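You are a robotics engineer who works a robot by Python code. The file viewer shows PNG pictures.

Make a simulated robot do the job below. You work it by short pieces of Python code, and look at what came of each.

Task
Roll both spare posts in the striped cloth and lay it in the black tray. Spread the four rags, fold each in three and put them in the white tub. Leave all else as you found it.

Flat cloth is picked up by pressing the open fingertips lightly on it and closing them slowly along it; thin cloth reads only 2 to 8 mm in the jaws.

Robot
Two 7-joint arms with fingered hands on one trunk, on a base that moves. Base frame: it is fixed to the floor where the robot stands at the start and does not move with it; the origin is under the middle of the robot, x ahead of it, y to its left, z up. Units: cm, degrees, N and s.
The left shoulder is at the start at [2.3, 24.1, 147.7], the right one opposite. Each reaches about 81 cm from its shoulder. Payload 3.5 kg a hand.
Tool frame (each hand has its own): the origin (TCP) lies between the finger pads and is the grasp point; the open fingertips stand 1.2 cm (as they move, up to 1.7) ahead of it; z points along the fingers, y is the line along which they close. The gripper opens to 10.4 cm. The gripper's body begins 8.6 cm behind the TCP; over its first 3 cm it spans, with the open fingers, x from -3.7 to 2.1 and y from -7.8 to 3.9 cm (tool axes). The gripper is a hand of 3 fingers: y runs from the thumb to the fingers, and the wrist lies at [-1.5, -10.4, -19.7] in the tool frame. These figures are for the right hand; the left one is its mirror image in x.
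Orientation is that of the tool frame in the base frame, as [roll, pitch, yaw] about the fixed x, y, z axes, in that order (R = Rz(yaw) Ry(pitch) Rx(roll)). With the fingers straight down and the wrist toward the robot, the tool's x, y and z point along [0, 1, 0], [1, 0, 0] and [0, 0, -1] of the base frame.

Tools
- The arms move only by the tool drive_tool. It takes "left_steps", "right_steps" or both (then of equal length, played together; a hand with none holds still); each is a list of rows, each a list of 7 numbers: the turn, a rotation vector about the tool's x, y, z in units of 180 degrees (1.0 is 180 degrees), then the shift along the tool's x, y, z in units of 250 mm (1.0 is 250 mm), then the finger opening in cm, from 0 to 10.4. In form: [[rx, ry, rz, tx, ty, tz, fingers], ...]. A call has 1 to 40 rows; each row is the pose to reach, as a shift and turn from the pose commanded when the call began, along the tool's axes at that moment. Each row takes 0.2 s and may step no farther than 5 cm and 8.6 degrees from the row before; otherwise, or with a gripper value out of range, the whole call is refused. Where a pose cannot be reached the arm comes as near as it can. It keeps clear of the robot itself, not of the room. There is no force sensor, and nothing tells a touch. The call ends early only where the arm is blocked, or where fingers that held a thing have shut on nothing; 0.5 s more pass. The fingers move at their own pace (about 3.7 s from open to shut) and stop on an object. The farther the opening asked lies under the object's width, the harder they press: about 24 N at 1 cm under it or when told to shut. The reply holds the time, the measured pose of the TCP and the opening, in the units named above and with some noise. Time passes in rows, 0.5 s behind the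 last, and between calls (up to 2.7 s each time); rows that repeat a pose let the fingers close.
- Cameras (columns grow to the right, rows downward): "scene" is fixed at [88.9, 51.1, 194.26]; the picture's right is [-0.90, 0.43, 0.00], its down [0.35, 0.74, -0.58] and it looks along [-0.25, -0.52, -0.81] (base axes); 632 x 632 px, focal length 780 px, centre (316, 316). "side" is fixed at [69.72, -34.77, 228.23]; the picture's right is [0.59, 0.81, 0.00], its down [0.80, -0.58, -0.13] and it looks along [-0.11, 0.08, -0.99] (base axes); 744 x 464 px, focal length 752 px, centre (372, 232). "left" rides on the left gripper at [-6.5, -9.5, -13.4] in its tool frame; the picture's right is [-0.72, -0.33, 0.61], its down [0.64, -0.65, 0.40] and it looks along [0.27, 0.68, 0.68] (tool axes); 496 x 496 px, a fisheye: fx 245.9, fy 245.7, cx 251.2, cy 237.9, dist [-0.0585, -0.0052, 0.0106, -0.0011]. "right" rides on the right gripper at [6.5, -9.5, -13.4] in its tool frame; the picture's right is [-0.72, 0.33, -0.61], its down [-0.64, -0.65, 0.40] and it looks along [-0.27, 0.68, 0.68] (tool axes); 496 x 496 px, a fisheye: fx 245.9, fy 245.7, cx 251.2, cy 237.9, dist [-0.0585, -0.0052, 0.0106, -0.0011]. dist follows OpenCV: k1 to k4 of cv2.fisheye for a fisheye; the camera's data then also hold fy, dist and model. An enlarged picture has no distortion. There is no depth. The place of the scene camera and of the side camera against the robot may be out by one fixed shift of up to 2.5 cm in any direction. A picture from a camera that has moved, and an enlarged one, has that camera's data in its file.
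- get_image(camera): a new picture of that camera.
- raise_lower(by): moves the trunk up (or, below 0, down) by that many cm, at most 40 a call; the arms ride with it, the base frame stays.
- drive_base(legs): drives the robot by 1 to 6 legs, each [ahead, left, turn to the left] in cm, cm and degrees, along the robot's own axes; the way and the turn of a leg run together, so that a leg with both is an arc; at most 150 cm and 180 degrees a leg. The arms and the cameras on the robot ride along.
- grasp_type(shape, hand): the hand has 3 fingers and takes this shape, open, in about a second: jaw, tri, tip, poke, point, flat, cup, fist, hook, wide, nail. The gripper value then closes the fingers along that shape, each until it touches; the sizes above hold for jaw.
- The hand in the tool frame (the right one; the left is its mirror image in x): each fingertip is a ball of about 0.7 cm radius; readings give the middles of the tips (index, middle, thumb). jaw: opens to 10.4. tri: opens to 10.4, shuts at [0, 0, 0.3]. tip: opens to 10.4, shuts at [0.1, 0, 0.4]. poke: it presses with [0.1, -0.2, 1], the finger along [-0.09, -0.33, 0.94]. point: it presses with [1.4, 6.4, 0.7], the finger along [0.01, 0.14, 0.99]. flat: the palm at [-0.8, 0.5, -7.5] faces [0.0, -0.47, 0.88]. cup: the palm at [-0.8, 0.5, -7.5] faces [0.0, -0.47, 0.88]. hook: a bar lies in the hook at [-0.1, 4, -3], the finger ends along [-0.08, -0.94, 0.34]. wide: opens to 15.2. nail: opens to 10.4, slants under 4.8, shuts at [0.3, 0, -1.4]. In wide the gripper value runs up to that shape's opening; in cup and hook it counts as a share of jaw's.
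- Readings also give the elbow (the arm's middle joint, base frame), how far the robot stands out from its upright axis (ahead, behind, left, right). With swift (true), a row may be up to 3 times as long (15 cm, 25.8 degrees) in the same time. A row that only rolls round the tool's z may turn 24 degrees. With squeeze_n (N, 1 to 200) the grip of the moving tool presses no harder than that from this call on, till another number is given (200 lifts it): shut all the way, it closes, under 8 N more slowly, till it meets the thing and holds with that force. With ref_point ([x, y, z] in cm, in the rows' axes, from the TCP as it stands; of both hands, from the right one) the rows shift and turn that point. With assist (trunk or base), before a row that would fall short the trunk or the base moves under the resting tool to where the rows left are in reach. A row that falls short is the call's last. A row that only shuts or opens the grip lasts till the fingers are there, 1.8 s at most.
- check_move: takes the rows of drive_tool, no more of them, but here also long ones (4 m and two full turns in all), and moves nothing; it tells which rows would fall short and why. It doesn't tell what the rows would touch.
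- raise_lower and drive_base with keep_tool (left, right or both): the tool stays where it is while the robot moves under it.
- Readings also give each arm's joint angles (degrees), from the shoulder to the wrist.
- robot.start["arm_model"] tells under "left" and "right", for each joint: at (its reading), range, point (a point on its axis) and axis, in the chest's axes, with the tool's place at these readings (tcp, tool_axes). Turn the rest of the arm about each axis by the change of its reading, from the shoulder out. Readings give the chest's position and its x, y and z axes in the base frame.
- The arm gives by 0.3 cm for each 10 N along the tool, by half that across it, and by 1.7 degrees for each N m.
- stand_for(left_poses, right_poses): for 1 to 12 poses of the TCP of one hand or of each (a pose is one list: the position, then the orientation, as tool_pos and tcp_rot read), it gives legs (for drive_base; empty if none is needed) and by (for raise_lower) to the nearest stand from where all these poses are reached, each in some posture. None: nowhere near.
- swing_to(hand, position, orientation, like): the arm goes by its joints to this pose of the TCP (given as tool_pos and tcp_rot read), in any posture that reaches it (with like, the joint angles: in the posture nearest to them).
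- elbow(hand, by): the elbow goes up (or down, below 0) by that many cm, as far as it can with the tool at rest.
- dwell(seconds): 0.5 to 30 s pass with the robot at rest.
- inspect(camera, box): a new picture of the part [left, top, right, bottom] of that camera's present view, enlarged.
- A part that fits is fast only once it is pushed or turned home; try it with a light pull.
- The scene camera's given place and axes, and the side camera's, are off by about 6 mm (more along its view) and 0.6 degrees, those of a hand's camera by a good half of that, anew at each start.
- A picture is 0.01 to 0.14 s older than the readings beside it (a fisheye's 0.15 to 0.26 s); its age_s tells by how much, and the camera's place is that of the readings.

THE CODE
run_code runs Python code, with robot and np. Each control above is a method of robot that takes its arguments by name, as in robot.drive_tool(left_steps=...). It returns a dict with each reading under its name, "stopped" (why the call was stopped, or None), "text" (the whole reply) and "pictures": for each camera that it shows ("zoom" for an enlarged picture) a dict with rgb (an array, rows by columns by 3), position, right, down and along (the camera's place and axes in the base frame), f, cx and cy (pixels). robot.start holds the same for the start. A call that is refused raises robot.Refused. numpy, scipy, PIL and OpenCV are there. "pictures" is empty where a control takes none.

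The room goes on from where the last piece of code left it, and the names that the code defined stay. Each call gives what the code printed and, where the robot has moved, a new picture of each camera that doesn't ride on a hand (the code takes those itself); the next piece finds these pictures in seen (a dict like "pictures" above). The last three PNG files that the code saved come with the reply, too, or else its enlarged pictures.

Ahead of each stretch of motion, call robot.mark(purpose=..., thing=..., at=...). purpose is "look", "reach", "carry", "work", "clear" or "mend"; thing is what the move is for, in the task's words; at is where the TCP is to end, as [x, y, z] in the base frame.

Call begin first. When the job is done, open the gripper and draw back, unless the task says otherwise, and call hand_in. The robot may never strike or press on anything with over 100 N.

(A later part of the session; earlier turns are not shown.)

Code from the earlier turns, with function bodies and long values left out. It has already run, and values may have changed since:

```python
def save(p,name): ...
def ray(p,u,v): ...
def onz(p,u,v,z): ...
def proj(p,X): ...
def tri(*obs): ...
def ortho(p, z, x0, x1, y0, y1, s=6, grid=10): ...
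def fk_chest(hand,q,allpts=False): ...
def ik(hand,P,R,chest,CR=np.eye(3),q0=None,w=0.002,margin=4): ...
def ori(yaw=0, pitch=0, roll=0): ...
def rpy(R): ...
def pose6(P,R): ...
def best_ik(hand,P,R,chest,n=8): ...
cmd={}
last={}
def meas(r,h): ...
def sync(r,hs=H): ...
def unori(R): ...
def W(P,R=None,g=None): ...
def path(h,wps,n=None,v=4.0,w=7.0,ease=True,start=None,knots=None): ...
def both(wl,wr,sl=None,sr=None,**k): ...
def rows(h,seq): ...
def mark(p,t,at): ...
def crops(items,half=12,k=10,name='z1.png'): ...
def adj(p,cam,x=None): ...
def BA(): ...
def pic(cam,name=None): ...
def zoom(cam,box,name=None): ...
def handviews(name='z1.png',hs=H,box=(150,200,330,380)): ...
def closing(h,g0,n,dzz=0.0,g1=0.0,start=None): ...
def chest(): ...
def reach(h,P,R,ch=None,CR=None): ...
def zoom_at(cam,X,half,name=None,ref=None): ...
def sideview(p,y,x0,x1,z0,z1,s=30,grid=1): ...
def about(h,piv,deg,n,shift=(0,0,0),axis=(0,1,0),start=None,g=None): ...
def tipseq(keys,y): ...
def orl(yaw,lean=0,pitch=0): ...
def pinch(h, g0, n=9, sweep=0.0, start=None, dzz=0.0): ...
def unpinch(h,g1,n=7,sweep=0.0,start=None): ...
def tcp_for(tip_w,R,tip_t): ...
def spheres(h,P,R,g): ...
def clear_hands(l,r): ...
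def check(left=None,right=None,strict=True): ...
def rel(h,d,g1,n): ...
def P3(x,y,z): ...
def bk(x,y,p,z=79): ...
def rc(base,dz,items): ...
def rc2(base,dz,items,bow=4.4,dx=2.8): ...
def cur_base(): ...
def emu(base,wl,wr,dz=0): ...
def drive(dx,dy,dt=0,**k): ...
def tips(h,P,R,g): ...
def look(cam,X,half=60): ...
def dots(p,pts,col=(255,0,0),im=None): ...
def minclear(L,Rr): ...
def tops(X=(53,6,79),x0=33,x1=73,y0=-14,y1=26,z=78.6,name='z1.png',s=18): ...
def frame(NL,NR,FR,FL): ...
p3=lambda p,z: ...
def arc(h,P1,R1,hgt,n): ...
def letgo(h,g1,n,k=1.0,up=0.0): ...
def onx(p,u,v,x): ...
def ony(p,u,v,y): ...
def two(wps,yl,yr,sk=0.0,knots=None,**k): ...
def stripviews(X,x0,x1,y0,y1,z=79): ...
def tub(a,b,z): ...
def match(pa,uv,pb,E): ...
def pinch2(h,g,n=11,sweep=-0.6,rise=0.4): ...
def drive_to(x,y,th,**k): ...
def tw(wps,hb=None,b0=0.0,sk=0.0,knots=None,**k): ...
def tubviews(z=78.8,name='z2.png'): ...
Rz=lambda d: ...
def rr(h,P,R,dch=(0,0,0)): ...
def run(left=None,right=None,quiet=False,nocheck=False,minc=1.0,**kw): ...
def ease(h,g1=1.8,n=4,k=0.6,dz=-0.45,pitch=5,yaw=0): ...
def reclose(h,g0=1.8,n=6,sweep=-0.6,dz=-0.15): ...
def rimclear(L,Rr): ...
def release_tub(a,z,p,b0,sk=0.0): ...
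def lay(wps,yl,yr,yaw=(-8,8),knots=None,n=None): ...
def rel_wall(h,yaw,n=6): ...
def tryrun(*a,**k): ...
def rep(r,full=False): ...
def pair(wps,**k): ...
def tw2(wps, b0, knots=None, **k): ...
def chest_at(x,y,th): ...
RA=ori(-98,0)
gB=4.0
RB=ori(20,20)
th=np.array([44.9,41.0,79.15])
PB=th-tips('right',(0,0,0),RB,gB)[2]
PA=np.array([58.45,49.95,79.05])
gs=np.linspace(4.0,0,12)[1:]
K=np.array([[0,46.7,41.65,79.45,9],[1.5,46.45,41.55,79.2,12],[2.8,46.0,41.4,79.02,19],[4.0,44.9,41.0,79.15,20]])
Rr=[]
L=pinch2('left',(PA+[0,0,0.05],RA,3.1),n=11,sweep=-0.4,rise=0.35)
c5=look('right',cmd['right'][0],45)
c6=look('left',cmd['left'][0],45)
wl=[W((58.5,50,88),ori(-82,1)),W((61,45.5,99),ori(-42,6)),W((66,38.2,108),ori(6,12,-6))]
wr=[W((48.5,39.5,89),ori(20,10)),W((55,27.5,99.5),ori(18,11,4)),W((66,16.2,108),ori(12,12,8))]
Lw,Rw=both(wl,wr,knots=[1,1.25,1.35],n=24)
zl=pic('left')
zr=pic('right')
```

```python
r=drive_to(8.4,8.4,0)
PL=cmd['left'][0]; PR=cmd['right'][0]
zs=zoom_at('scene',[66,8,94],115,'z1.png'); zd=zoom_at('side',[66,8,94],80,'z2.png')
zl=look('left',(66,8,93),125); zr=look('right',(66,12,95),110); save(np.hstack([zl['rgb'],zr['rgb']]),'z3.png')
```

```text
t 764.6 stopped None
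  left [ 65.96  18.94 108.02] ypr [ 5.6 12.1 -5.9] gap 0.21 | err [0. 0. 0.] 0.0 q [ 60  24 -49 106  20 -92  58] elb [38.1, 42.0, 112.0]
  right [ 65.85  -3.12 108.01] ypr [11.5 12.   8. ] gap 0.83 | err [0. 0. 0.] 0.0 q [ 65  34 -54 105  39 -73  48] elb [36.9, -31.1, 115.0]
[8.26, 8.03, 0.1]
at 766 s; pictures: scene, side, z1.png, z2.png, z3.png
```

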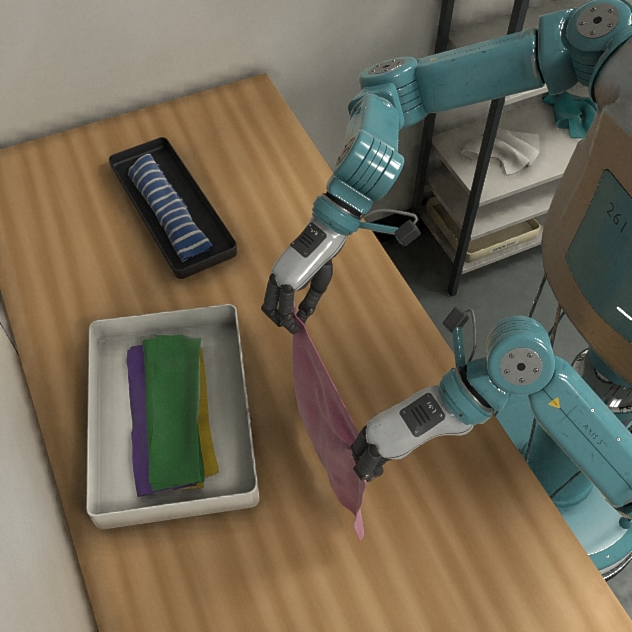

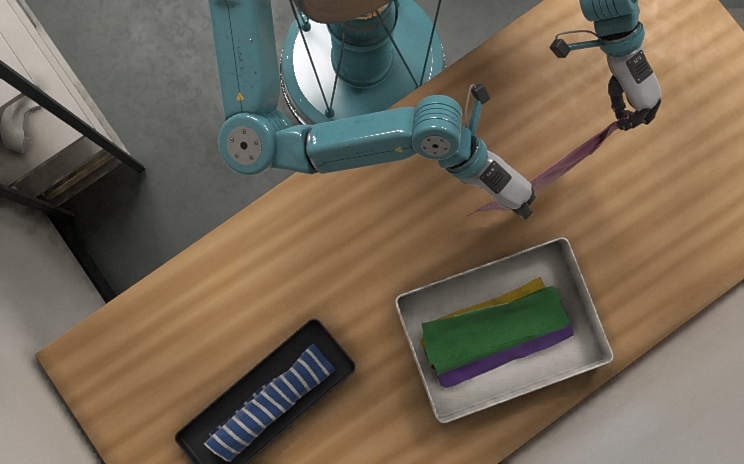

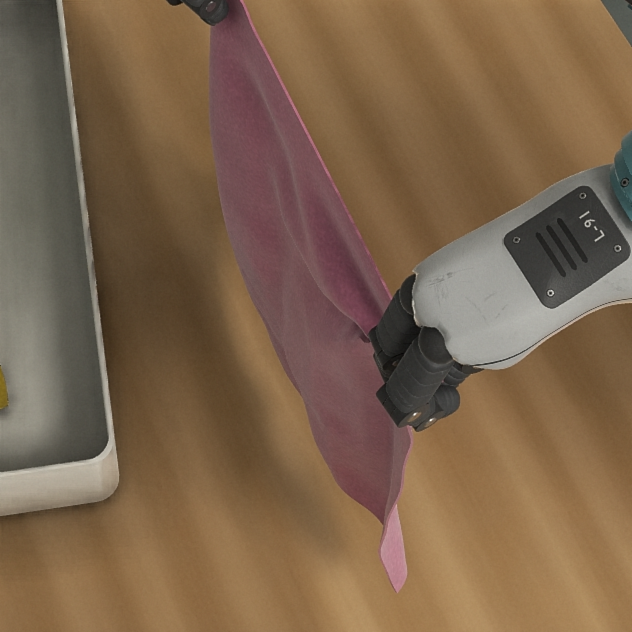

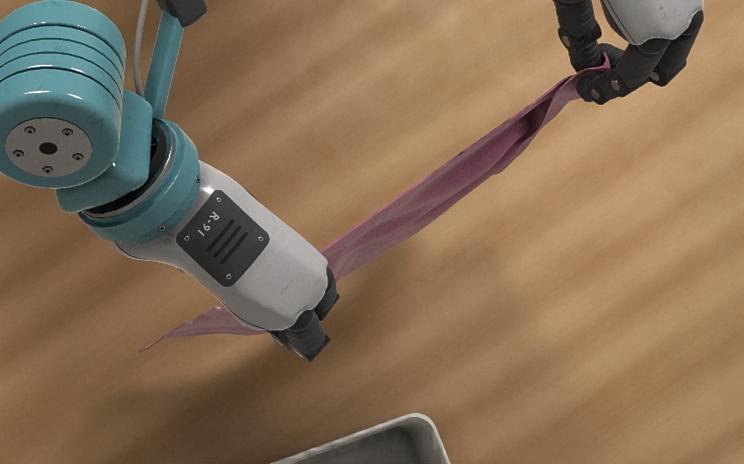

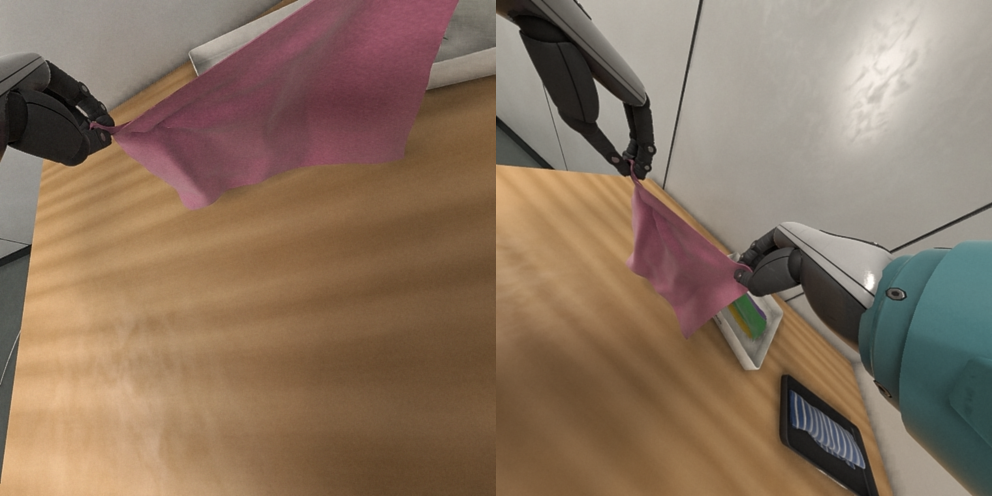

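```python
print('BL',tri((zs,399,591),(zl,190,209))); print('BR',tri((zd,139,351),(zl,402,160),(zr,688-496,338)))
print(last['left_fingertips'],last['right_fingertips'])
g1=look('left',PL+[0,-1.5,-1],35); g2=look('right',PL+[0,0,-3],30); g3=zoom_at('side',PL+[0,-2,-1],22)
save(np.hstack([g1['rgb'],g2['rgb']]),'z1.png'); save(g3,'z2.png')
g4=look('right',(66,12,93),70); g5=look('left',(66,12,93),80); save(np.hstack([g5['rgb'],g4['rgb']]),'z3.png')
```

```text
BL (array([66.2 , 19.17, 82.18]), [0.01, 0.01])
BR (array([62.9 , -5.95, 82.42]), [0.07, 0.24, 0.27])
[[-0.8, 1.01, 0.4], [1.1, 0.28, 0.05], [0.1, -0.14, -0.02]] [[0.58, 0.89, 0.29], [-1.11, 0.65, 0.16], [0.15, -0.24, 0.09]]
at 766 s; pictures: z1.png, z2.png, z3.png
```

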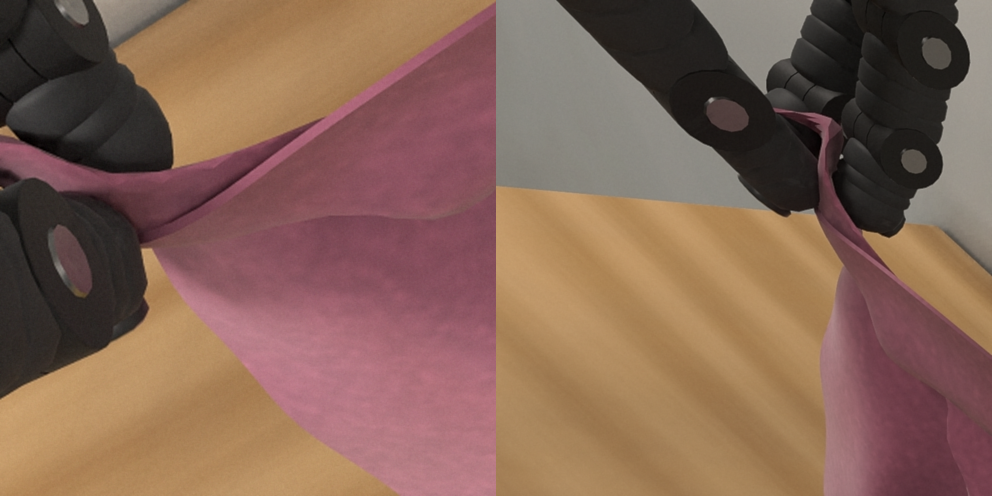

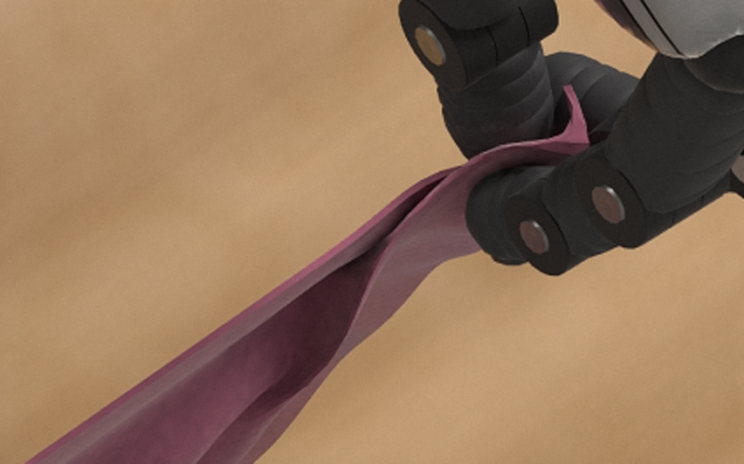

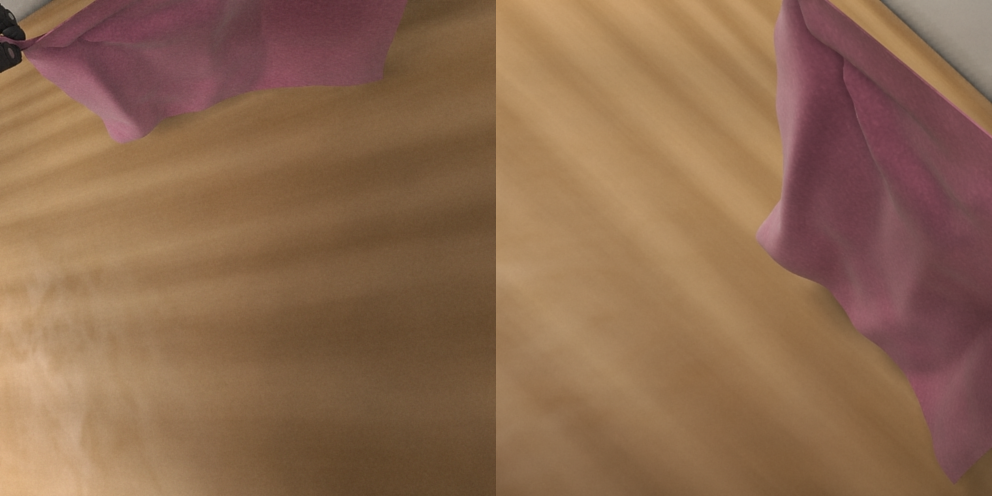

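```python
wps=[(70.3,106,15,6,0),(68.4,103.8,16,6,0.0),(63.6,101.2,18,5,0.05),(54.0,91.5,22,3,0.1),(46.6,83.8,25,1,0.15),(43.3,80.8,25,0,0.15)]
Lw,Rw=lay(wps,19.4,-2.7,yaw=(5,7),knots=[2.2,1.4,1.7,3.6,2.9,1.6],n=24)
print(minclear(Lw,Rw))
mark('work','spread the pink rag',Rw[-1][0])
tryrun(Lw,Rw)
a,b=tops(X=(53,8,79),y0=-12,y1=28)
zl=pic('left'); zr=pic('right'); save(np.hstack([zl['rgb'],zr['rgb']]),'z3.png')
```

```text
(np.float64(5.1), array([29., 11., 89.]), array([27.,  2., 89.]))
check: every row is in reach
t 771.0 stopped None
  left [43.27 19.48 80.81] ypr [ 4.9 25.2  0.1] gap 0.0 | err [-0.03 -0.07  0.01] 0.2 q [ 13  33 -76 114 -47 -80  92] elb [18.2, 45.9, 100.0]
  right [43.3  -2.84 80.74] ypr [ 6.8 25.1  0.2] gap 0.57 | err [ 0.    0.01 -0.06] 0.2 q [ 14  38 -76 115 -46 -66  89] elb [18.1, -32.4, 101.5]
at 771 s; pictures: scene, side, z1.png, z3.png
```

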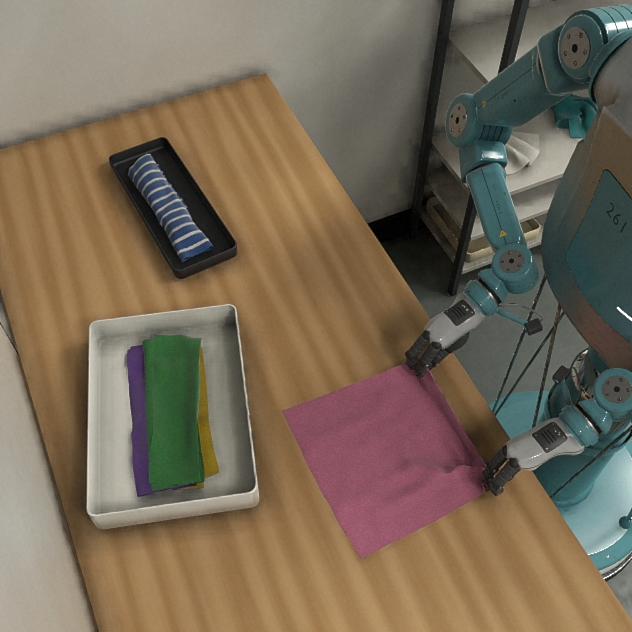

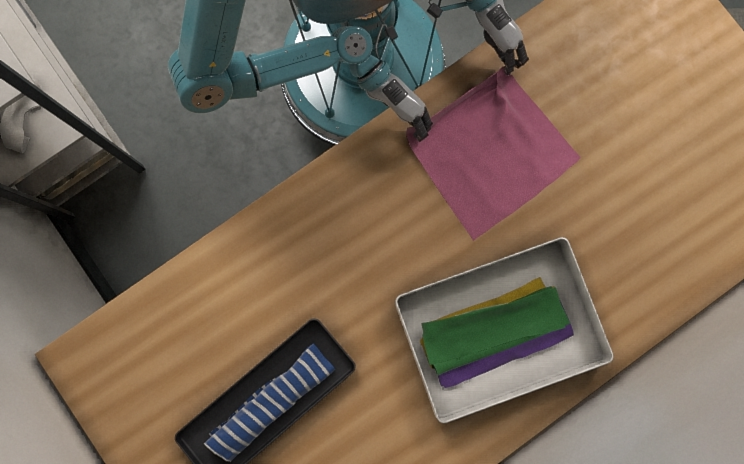

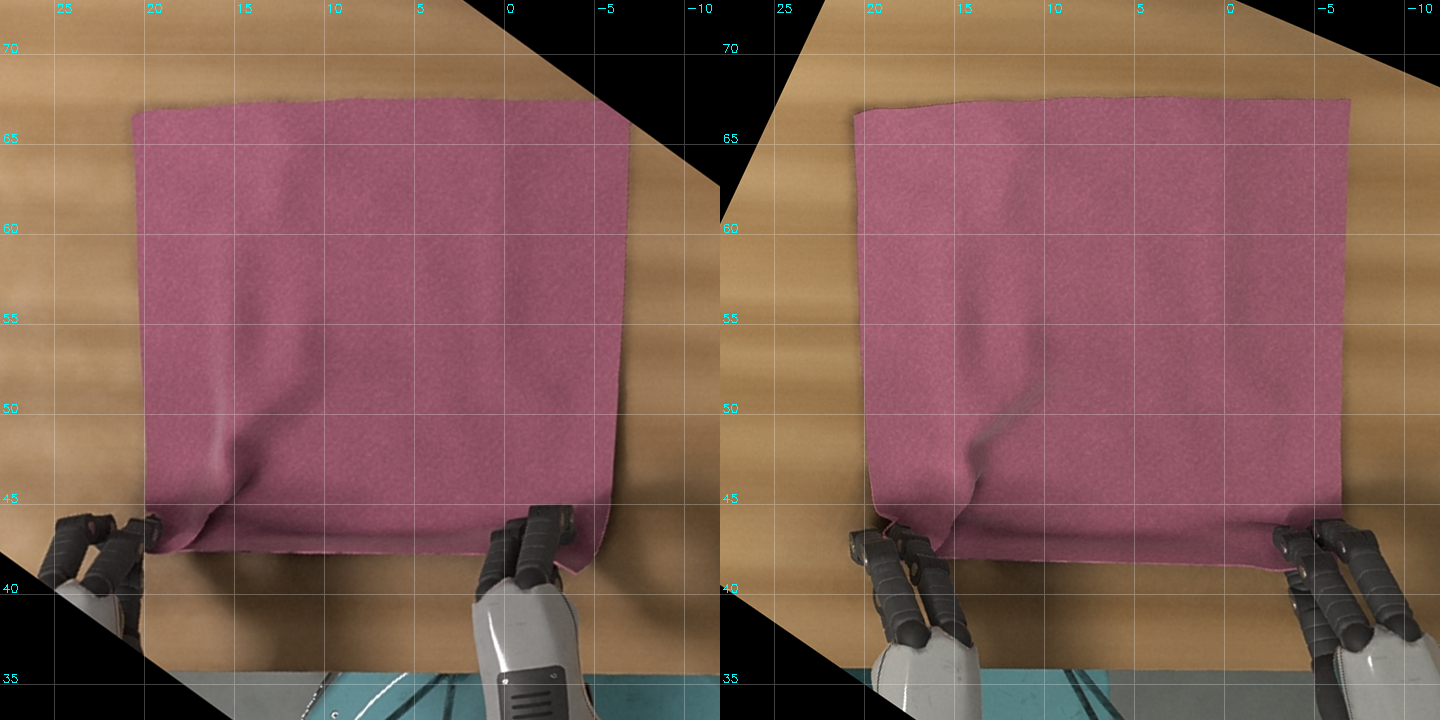

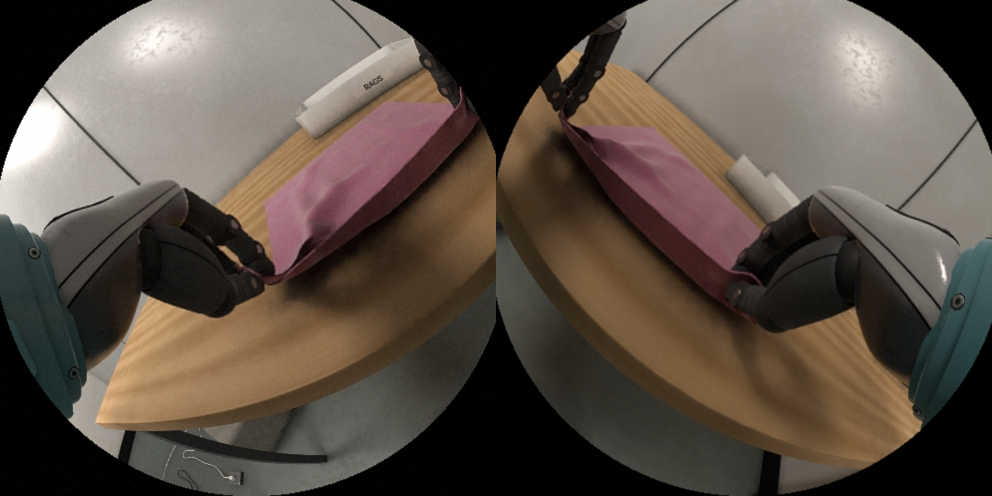

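```python
l1=rel_wall('left',5); r1=rel_wall('right',5)
gl=(np.array([57.7,18.2,79.08]),ori(1),4.0); gr=(np.array([58.3,-4.7,79.08]),ori(-1),4.0)
Lw,Rw=both([W(l1[-1][0]+[-1,0.3,4],ori(4,8),4.0),W((51,20.5,88),ori(2,3),4.0),W(gl[0]+[0,1,7],gl[1],4.0)],[W(r1[-1][0]+[-1,0,4],ori(3,8),4.0),W((51,-5,88),ori(0,3),4.0),W(gr[0]+[0,-1,7],gr[1],4.0)],sl=l1[-1],sr=r1[-1],knots=[1.6,3,2.4],n=11)
mark('reach','pink rag, fold line',gl[0])
tryrun(l1+Lw,r1+Rw)
a,b=tops(X=(53,8,79),y0=-12,y1=28)
zl=pic('left'); zr=pic('right'); save(np.hstack([zl['rgb'],zr['rgb']]),'z3.png')
```

```text
check: every row is in reach
t 774.9 stopped None
  left [57.71 19.13 86.13] ypr [1.  0.2 0.2] gap 3.84 | err [ 0.01 -0.07  0.05] 0.3 q [ 38  26 -57 101  10 -79  59] elb [30.5, 42.8, 104.0]
  right [58.29 -5.78 86.1 ] ypr [-1.1 -0.   0. ] gap 3.89 | err [-0.01 -0.08  0.02] 0.1 q [ 39  29 -57 101  13 -76  58] elb [30.1, -28.7, 104.7]
at 775 s; pictures: scene, side, z1.png, z3.png
```

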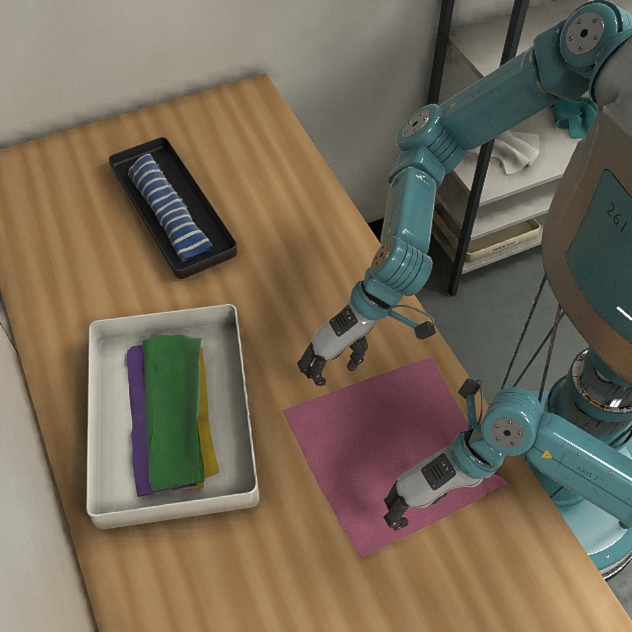

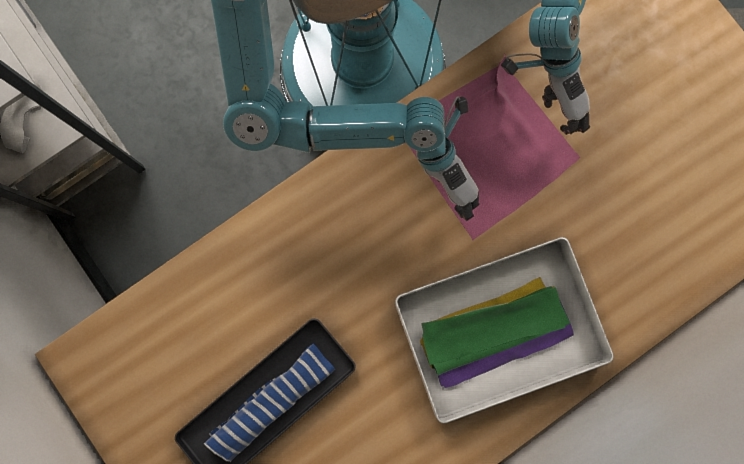

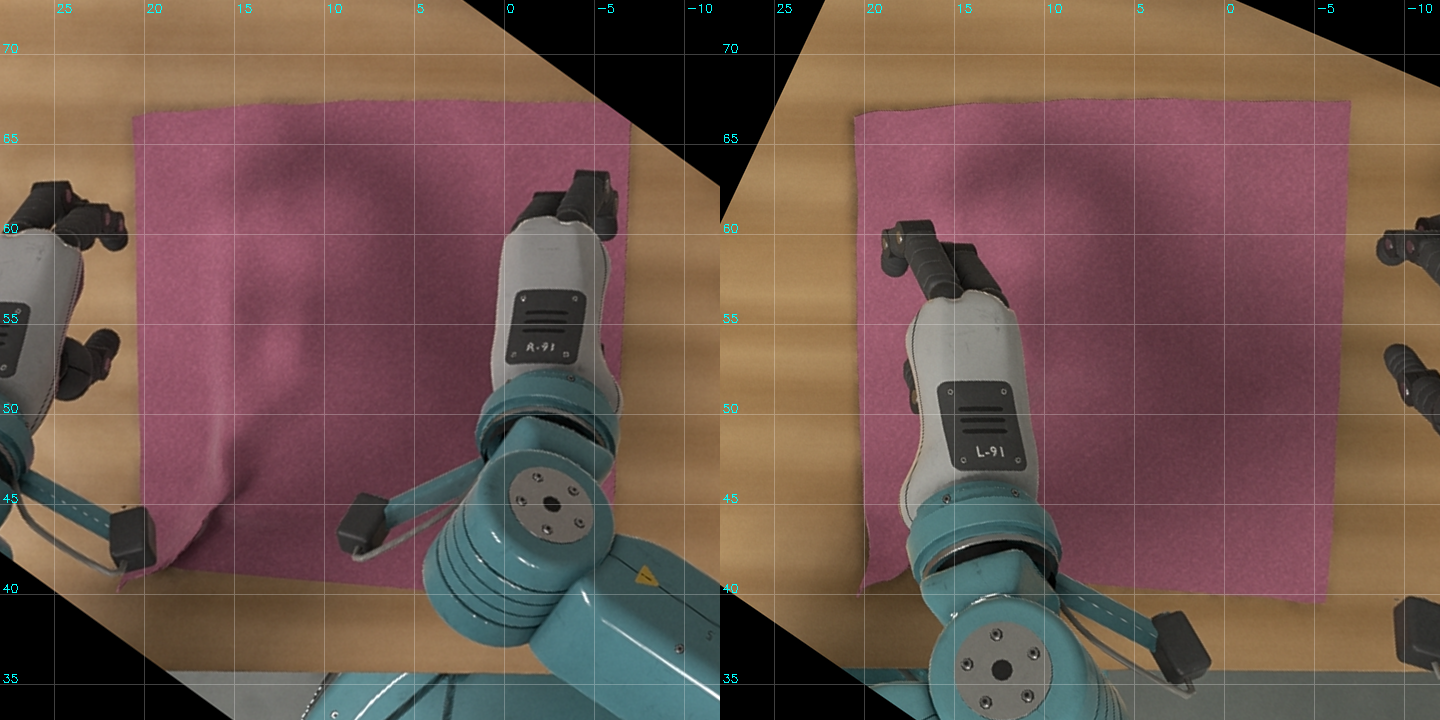

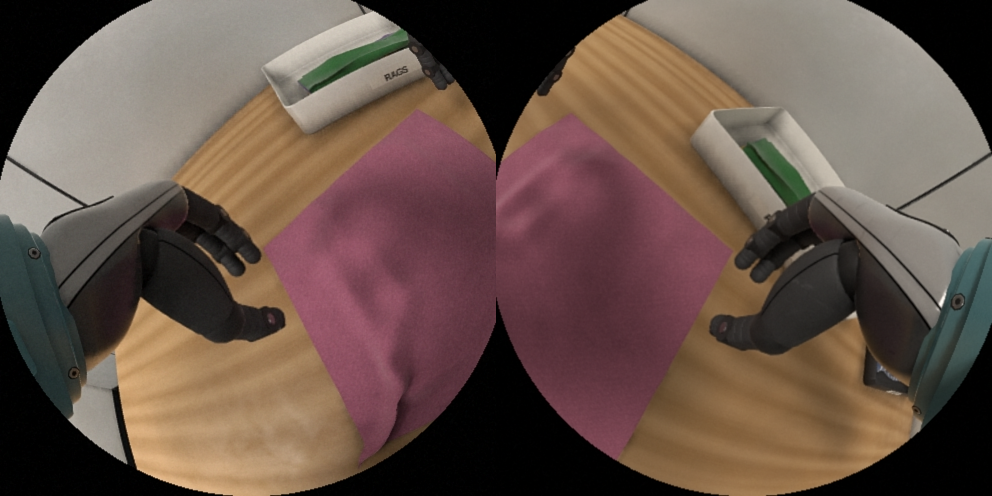

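```python
g1=look('left',(46,17,79),75); g2=look('right',(47,15,79),45)
save(np.hstack([g1['rgb'],g2['rgb']]),'z1.png')
g3=zoom_at('side',(47,16,79),36); g4=zoom_at('scene',(47,17,79),55)
save(np.hstack([ortho(g3,78.5,37,58,8,24,s=30,grid=2),ortho(g1,78.5,37,58,8,24,s=30,grid=2),ortho(g4,78.5,37,58,8,24,s=30,grid=2)]),'z2.png')
```

```text
at 775 s; pictures: z1.png, z2.png
```

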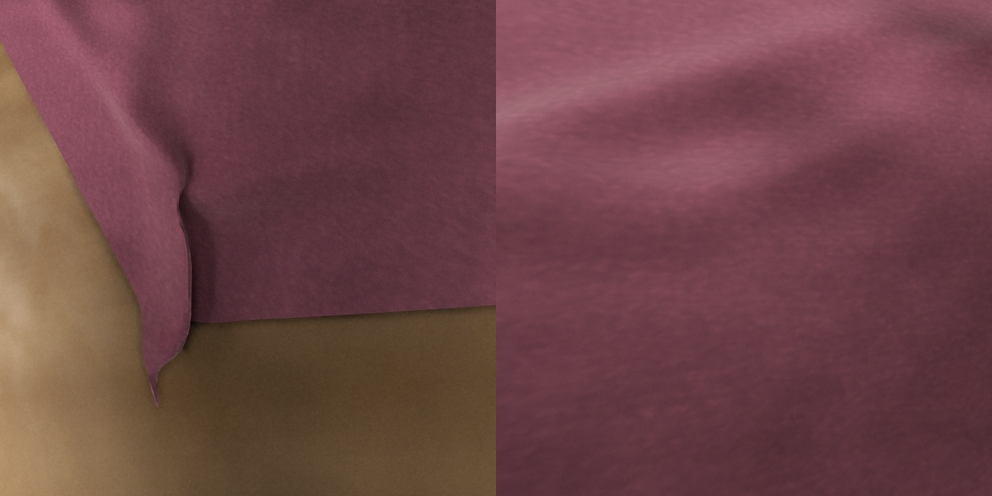

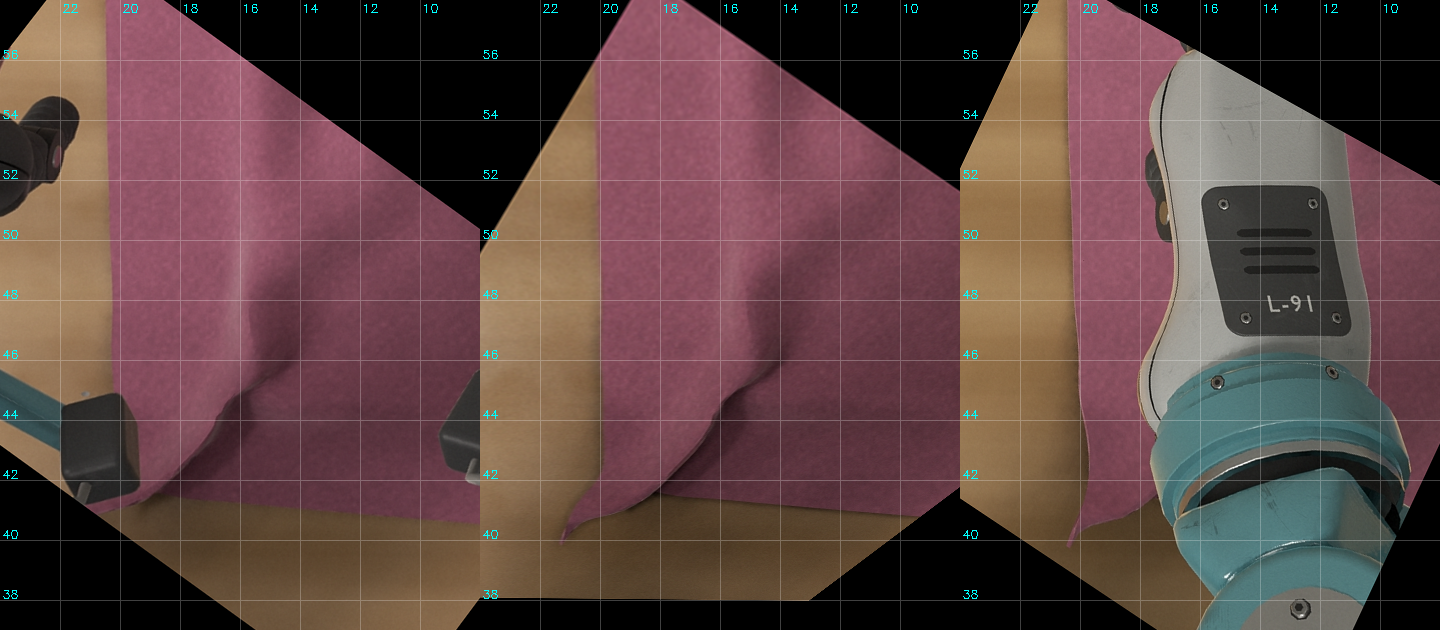

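```python
Rq=ori(30,0)
P0=np.array([45.05,16.65,79.12]); P1=np.array([44.0,17.55,79.12])
s=path('left',[W((50.5,17.6,85.5),ori(18,0),4.0),W(P0+[0.3,0,2.6],Rq,4.0),W(P0,Rq,4.0)],knots=[2.4,2.2,1.8],n=9)
for u in np.arange(1,7)/6: s.append((P0+(P1-P0)*u,Rq,4.0+1.9*u))
s+=path('left',[W(P1+[0.1,0,2.8],Rq,5.8),W((51,19.5,85.5),ori(14,0),4.6),W((57.5,20.2,85.5),ori(1,0),4.0)],start=s[-1],knots=[1.8,2.6,2.2],n=9)
mark('work','spread the pink rag',P1)
tryrun(left=s)
a,b=tops(X=(53,8,79),y0=-12,y1=28)
g1=look('left',(47,15,79),90); save(g1,'z3.png')
```

```text
check: every row is in reach
t 780.4 stopped None
  left [57.51 20.18 85.55] ypr [ 1.1 -0.1  0.1] gap 4.05 | err [ 0.01 -0.02  0.05] 0.2 q [ 38  28 -58 102  11 -77  60] elb [30.2, 43.8, 104.2]
  right [58.33 -5.74 86.08] ypr [-1.1  0.1  0. ] gap 3.89 | err [ 0.03 -0.04  0.  ] 0.1 q [ 39  29 -57 101  13 -76  58] elb [30.1, -28.7, 104.7]
at 780 s; pictures: scene, side, z1.png, z3.png
```

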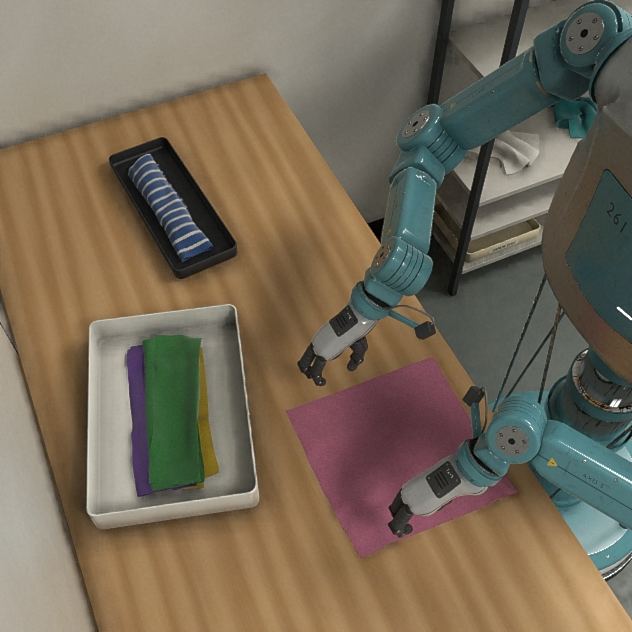

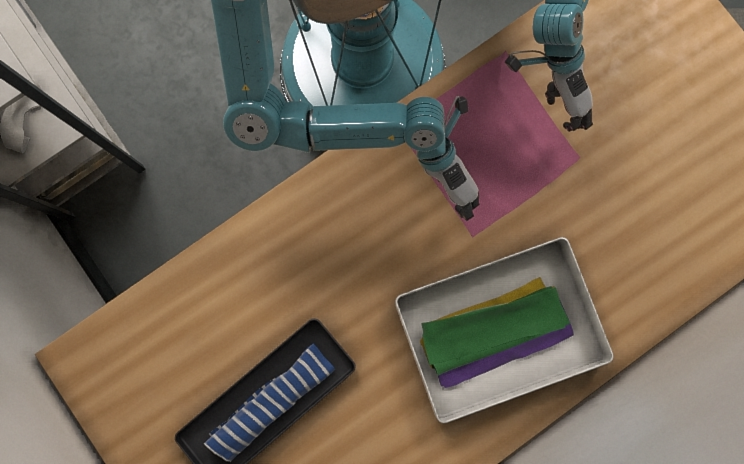

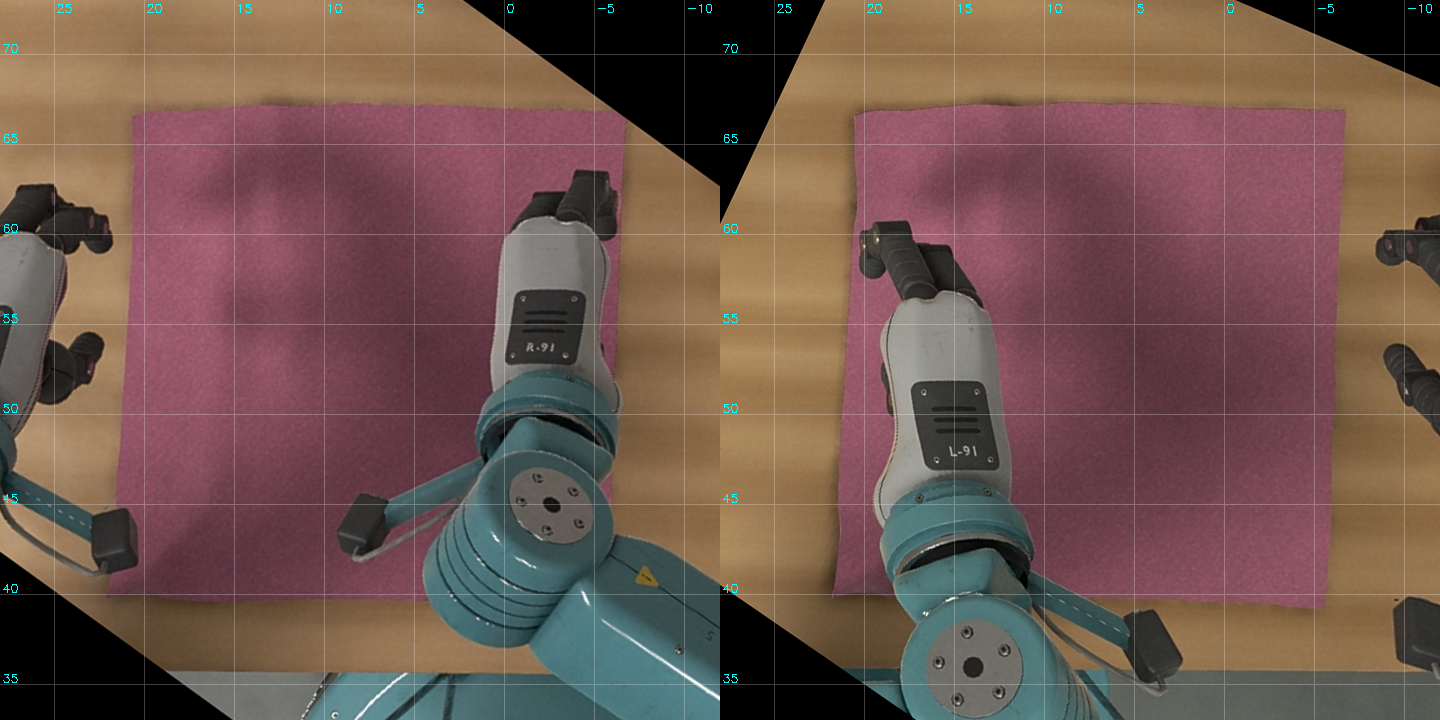

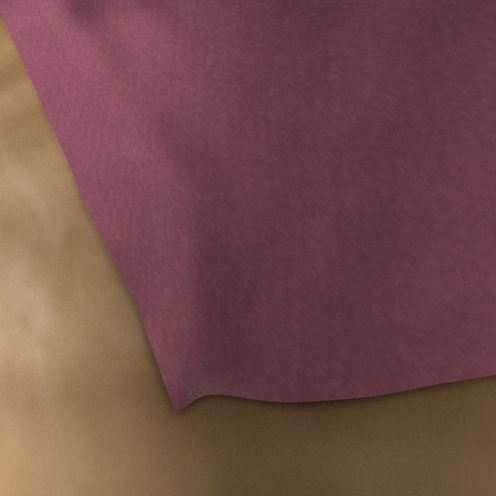

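```python
gl=(np.array([57.95,18.85,79.08]),ori(-1.5),4.0); gr=(np.array([57.95,-4.4,79.08]),ori(-1.5),4.0)
L,Rr=both([W(gl[0]+[0,0,2.2],gl[1],4.0),gl],[W(gr[0]+[0,0,2.2],gr[1],4.0),gr],knots=[3,2.2],n=6)
L+=pinch2('left',gl,n=11,sweep=-0.3,rise=0.35); Rr+=pinch2('right',gr,n=11,sweep=-0.3,rise=0.35)
mark('reach','pink rag, fold line',gl[0])
tryrun(L,Rr,squeeze_n=20)
print(last['left_fingertips'],last['right_fingertips'])
handviews('z1.png',box=(170,210,320,360)); a,b=tops(X=(53,8,79),y0=-12,y1=28,name='z2.png')
```

```text
check: every row is in reach
t 785.9 stopped None
  left [57.36 18.83 79.46] ypr [-1.5 -0.1  0.1] gap 0.35 | err [ 0.01 -0.04  0.03] 0.1 q [ 35  24 -61  91   6 -66  60] elb [29.2, 41.9, 102.7]
  right [57.31 -4.3  79.44] ypr [-1.6  0.1 -0. ] gap 0.38 | err [-0.04  0.08  0.01] 0.1 q [ 35  25 -61  92   6 -67  62] elb [28.8, -26.6, 102.8]
[[-0.38, 0.8, 0.46], [1.13, 0.56, 0.22], [0.01, -0.41, 0.15]] [[0.62, 0.87, 0.31], [-1.01, 0.48, 0.22], [0.12, -0.19, 0.02]]
at 786 s; pictures: scene, side, z1.png, z2.png
```

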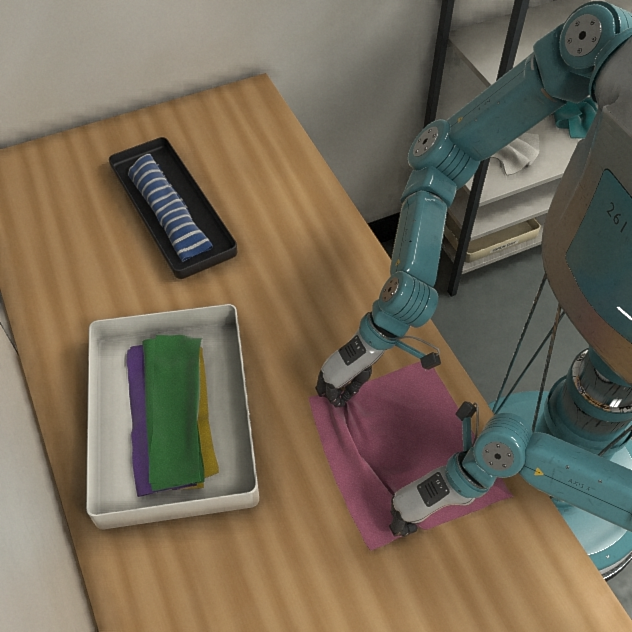

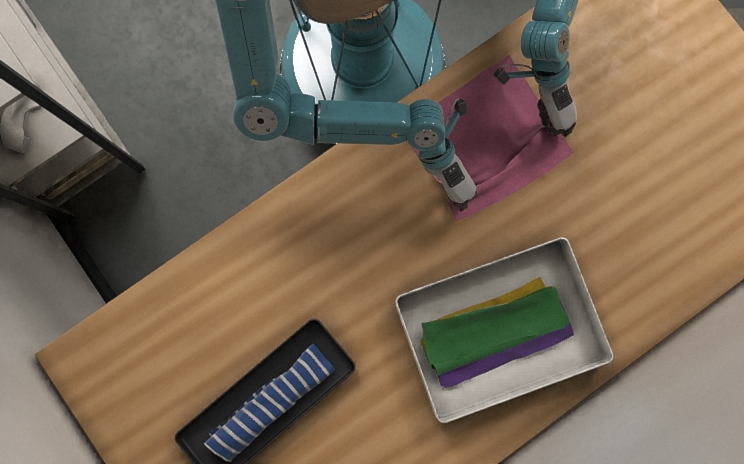

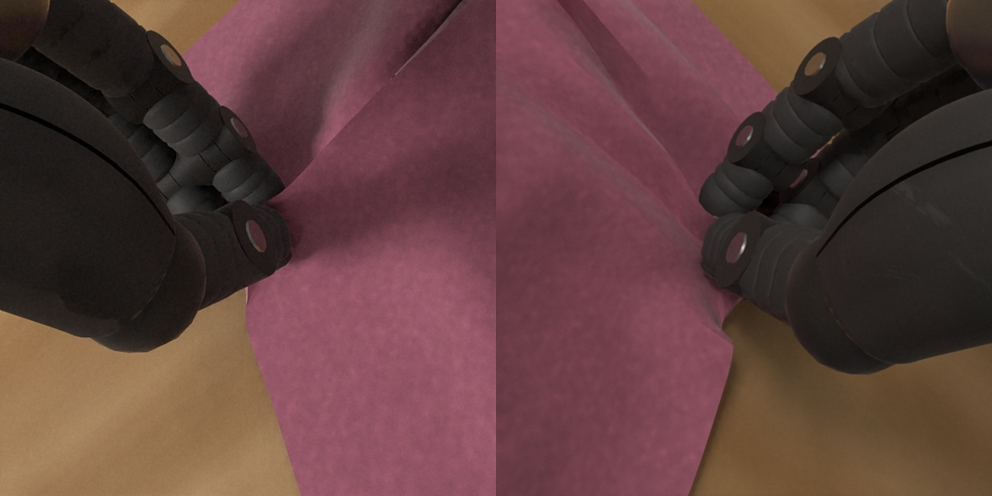

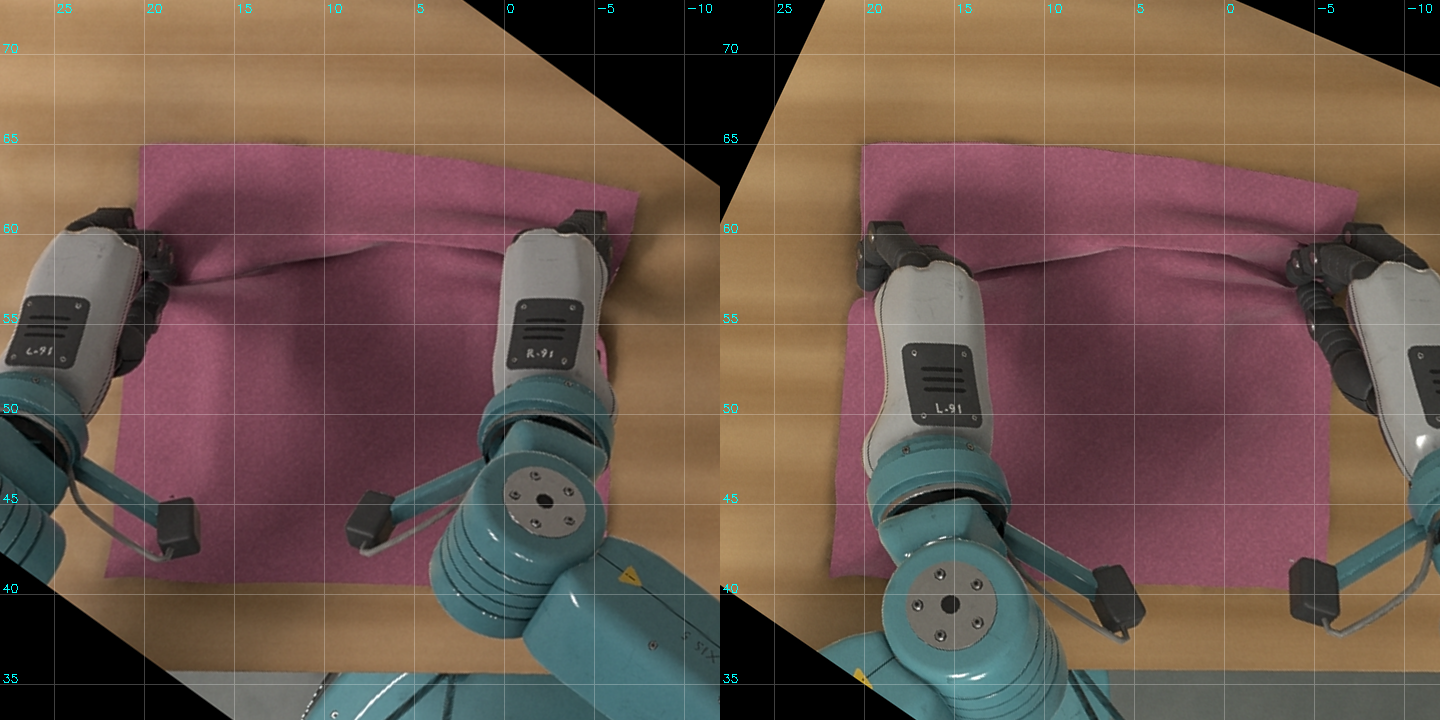

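```python
handviews('z1.png',box=(205,250,285,330))
g1=look('left',cmd['right'][0]+[0,0,-0.3],24); g2=look('right',cmd['left'][0]+[0,0,-0.3],24)
save(np.hstack([g1['rgb'],g2['rgb']]),'z2.png')
g3=zoom_at('scene',cmd['right'][0],30); g4=zoom_at('scene',cmd['left'][0],30); save(np.hstack([g4['rgb'],g3['rgb']]),'z3.png')
```

```text
at 786 s; pictures: z1.png, z2.png, z3.png
```

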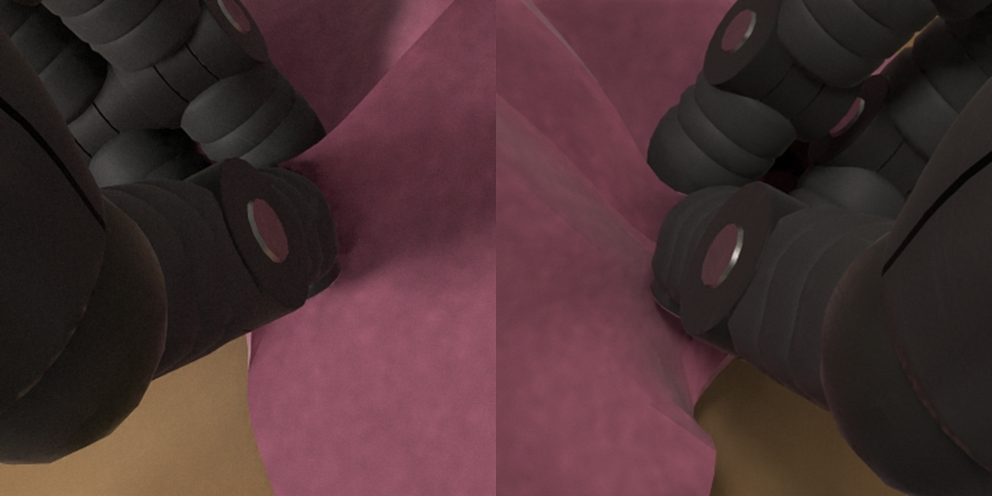

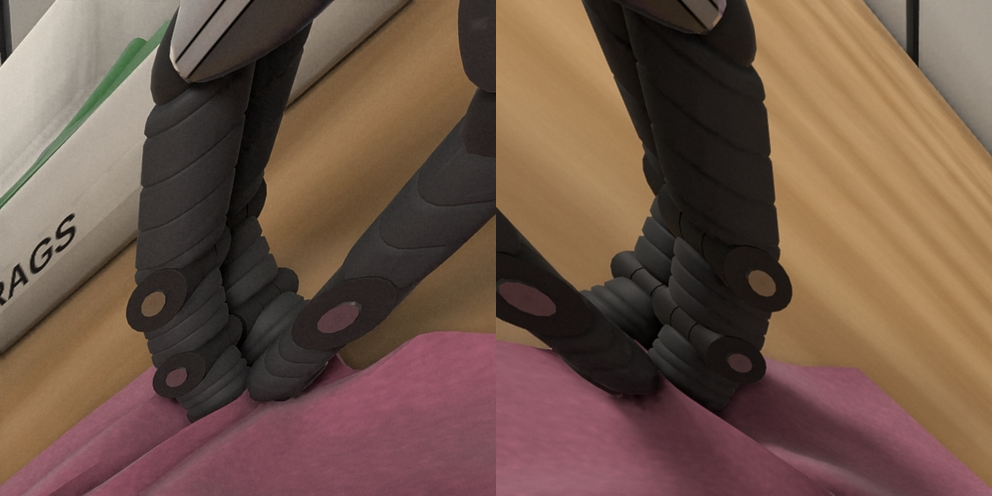

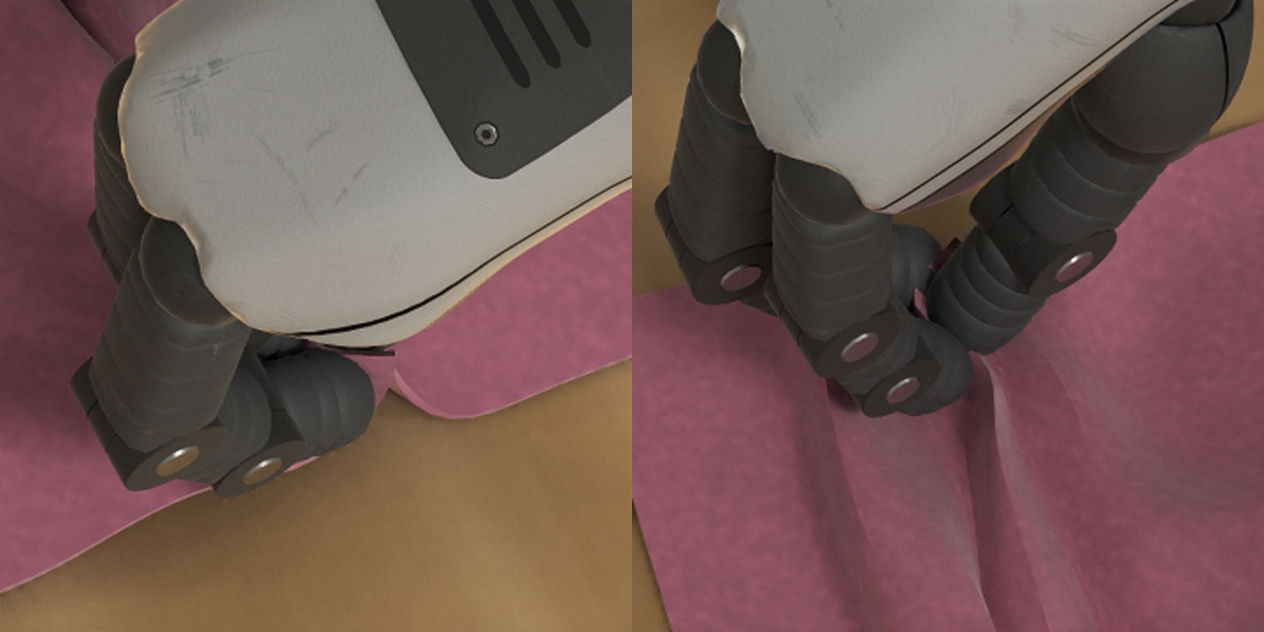

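```python
mark('work','pink rag (fold in three)',(42.6,19.3,80.5))
L,Rr=both([W(cmd['left'][0]+[-0.2,-0.2,2.2])],[W(cmd['right'][0]+[-0.2,0.2,2.2])],n=5)
tryrun(L,Rr)
print(last['left_fingertips'],last['right_fingertips'])
handviews('z1.png',box=(170,210,320,360)); a,b=tops(X=(53,8,79),y0=-12,y1=28,name='z2.png')
g1=look('left',cmd['right'][0]+[0,0,-1],30); g2=look('right',cmd['left'][0]+[0,0,-1],30)
save(np.hstack([g1['rgb'],g2['rgb']]),'z3.png')
```

```text
check: every row is in reach
t 787.4 stopped None
  left [57.17 18.64 81.66] ypr [-1.5 -0.1  0.1] gap 0.0 | err [ 0.02 -0.03  0.03] 0.1 q [ 37  25 -61  95   8 -70  60] elb [29.7, 42.5, 103.2]
  right [57.15 -4.07 81.65] ypr [-1.6  0.1 -0. ] gap 0.36 | err [-0.    0.11  0.02] 0.1 q [ 36  26 -60  96   7 -71  61] elb [29.0, -27.0, 103.1]
[[-0.31, 0.71, 0.39], [1.16, 0.38, 0.15], [-0.03, -0.22, 0.1]] [[0.62, 0.87, 0.31], [-1.01, 0.48, 0.22], [0.12, -0.19, 0.02]]
at 788 s; pictures: scene, side, z1.png, z2.png, z3.png
```

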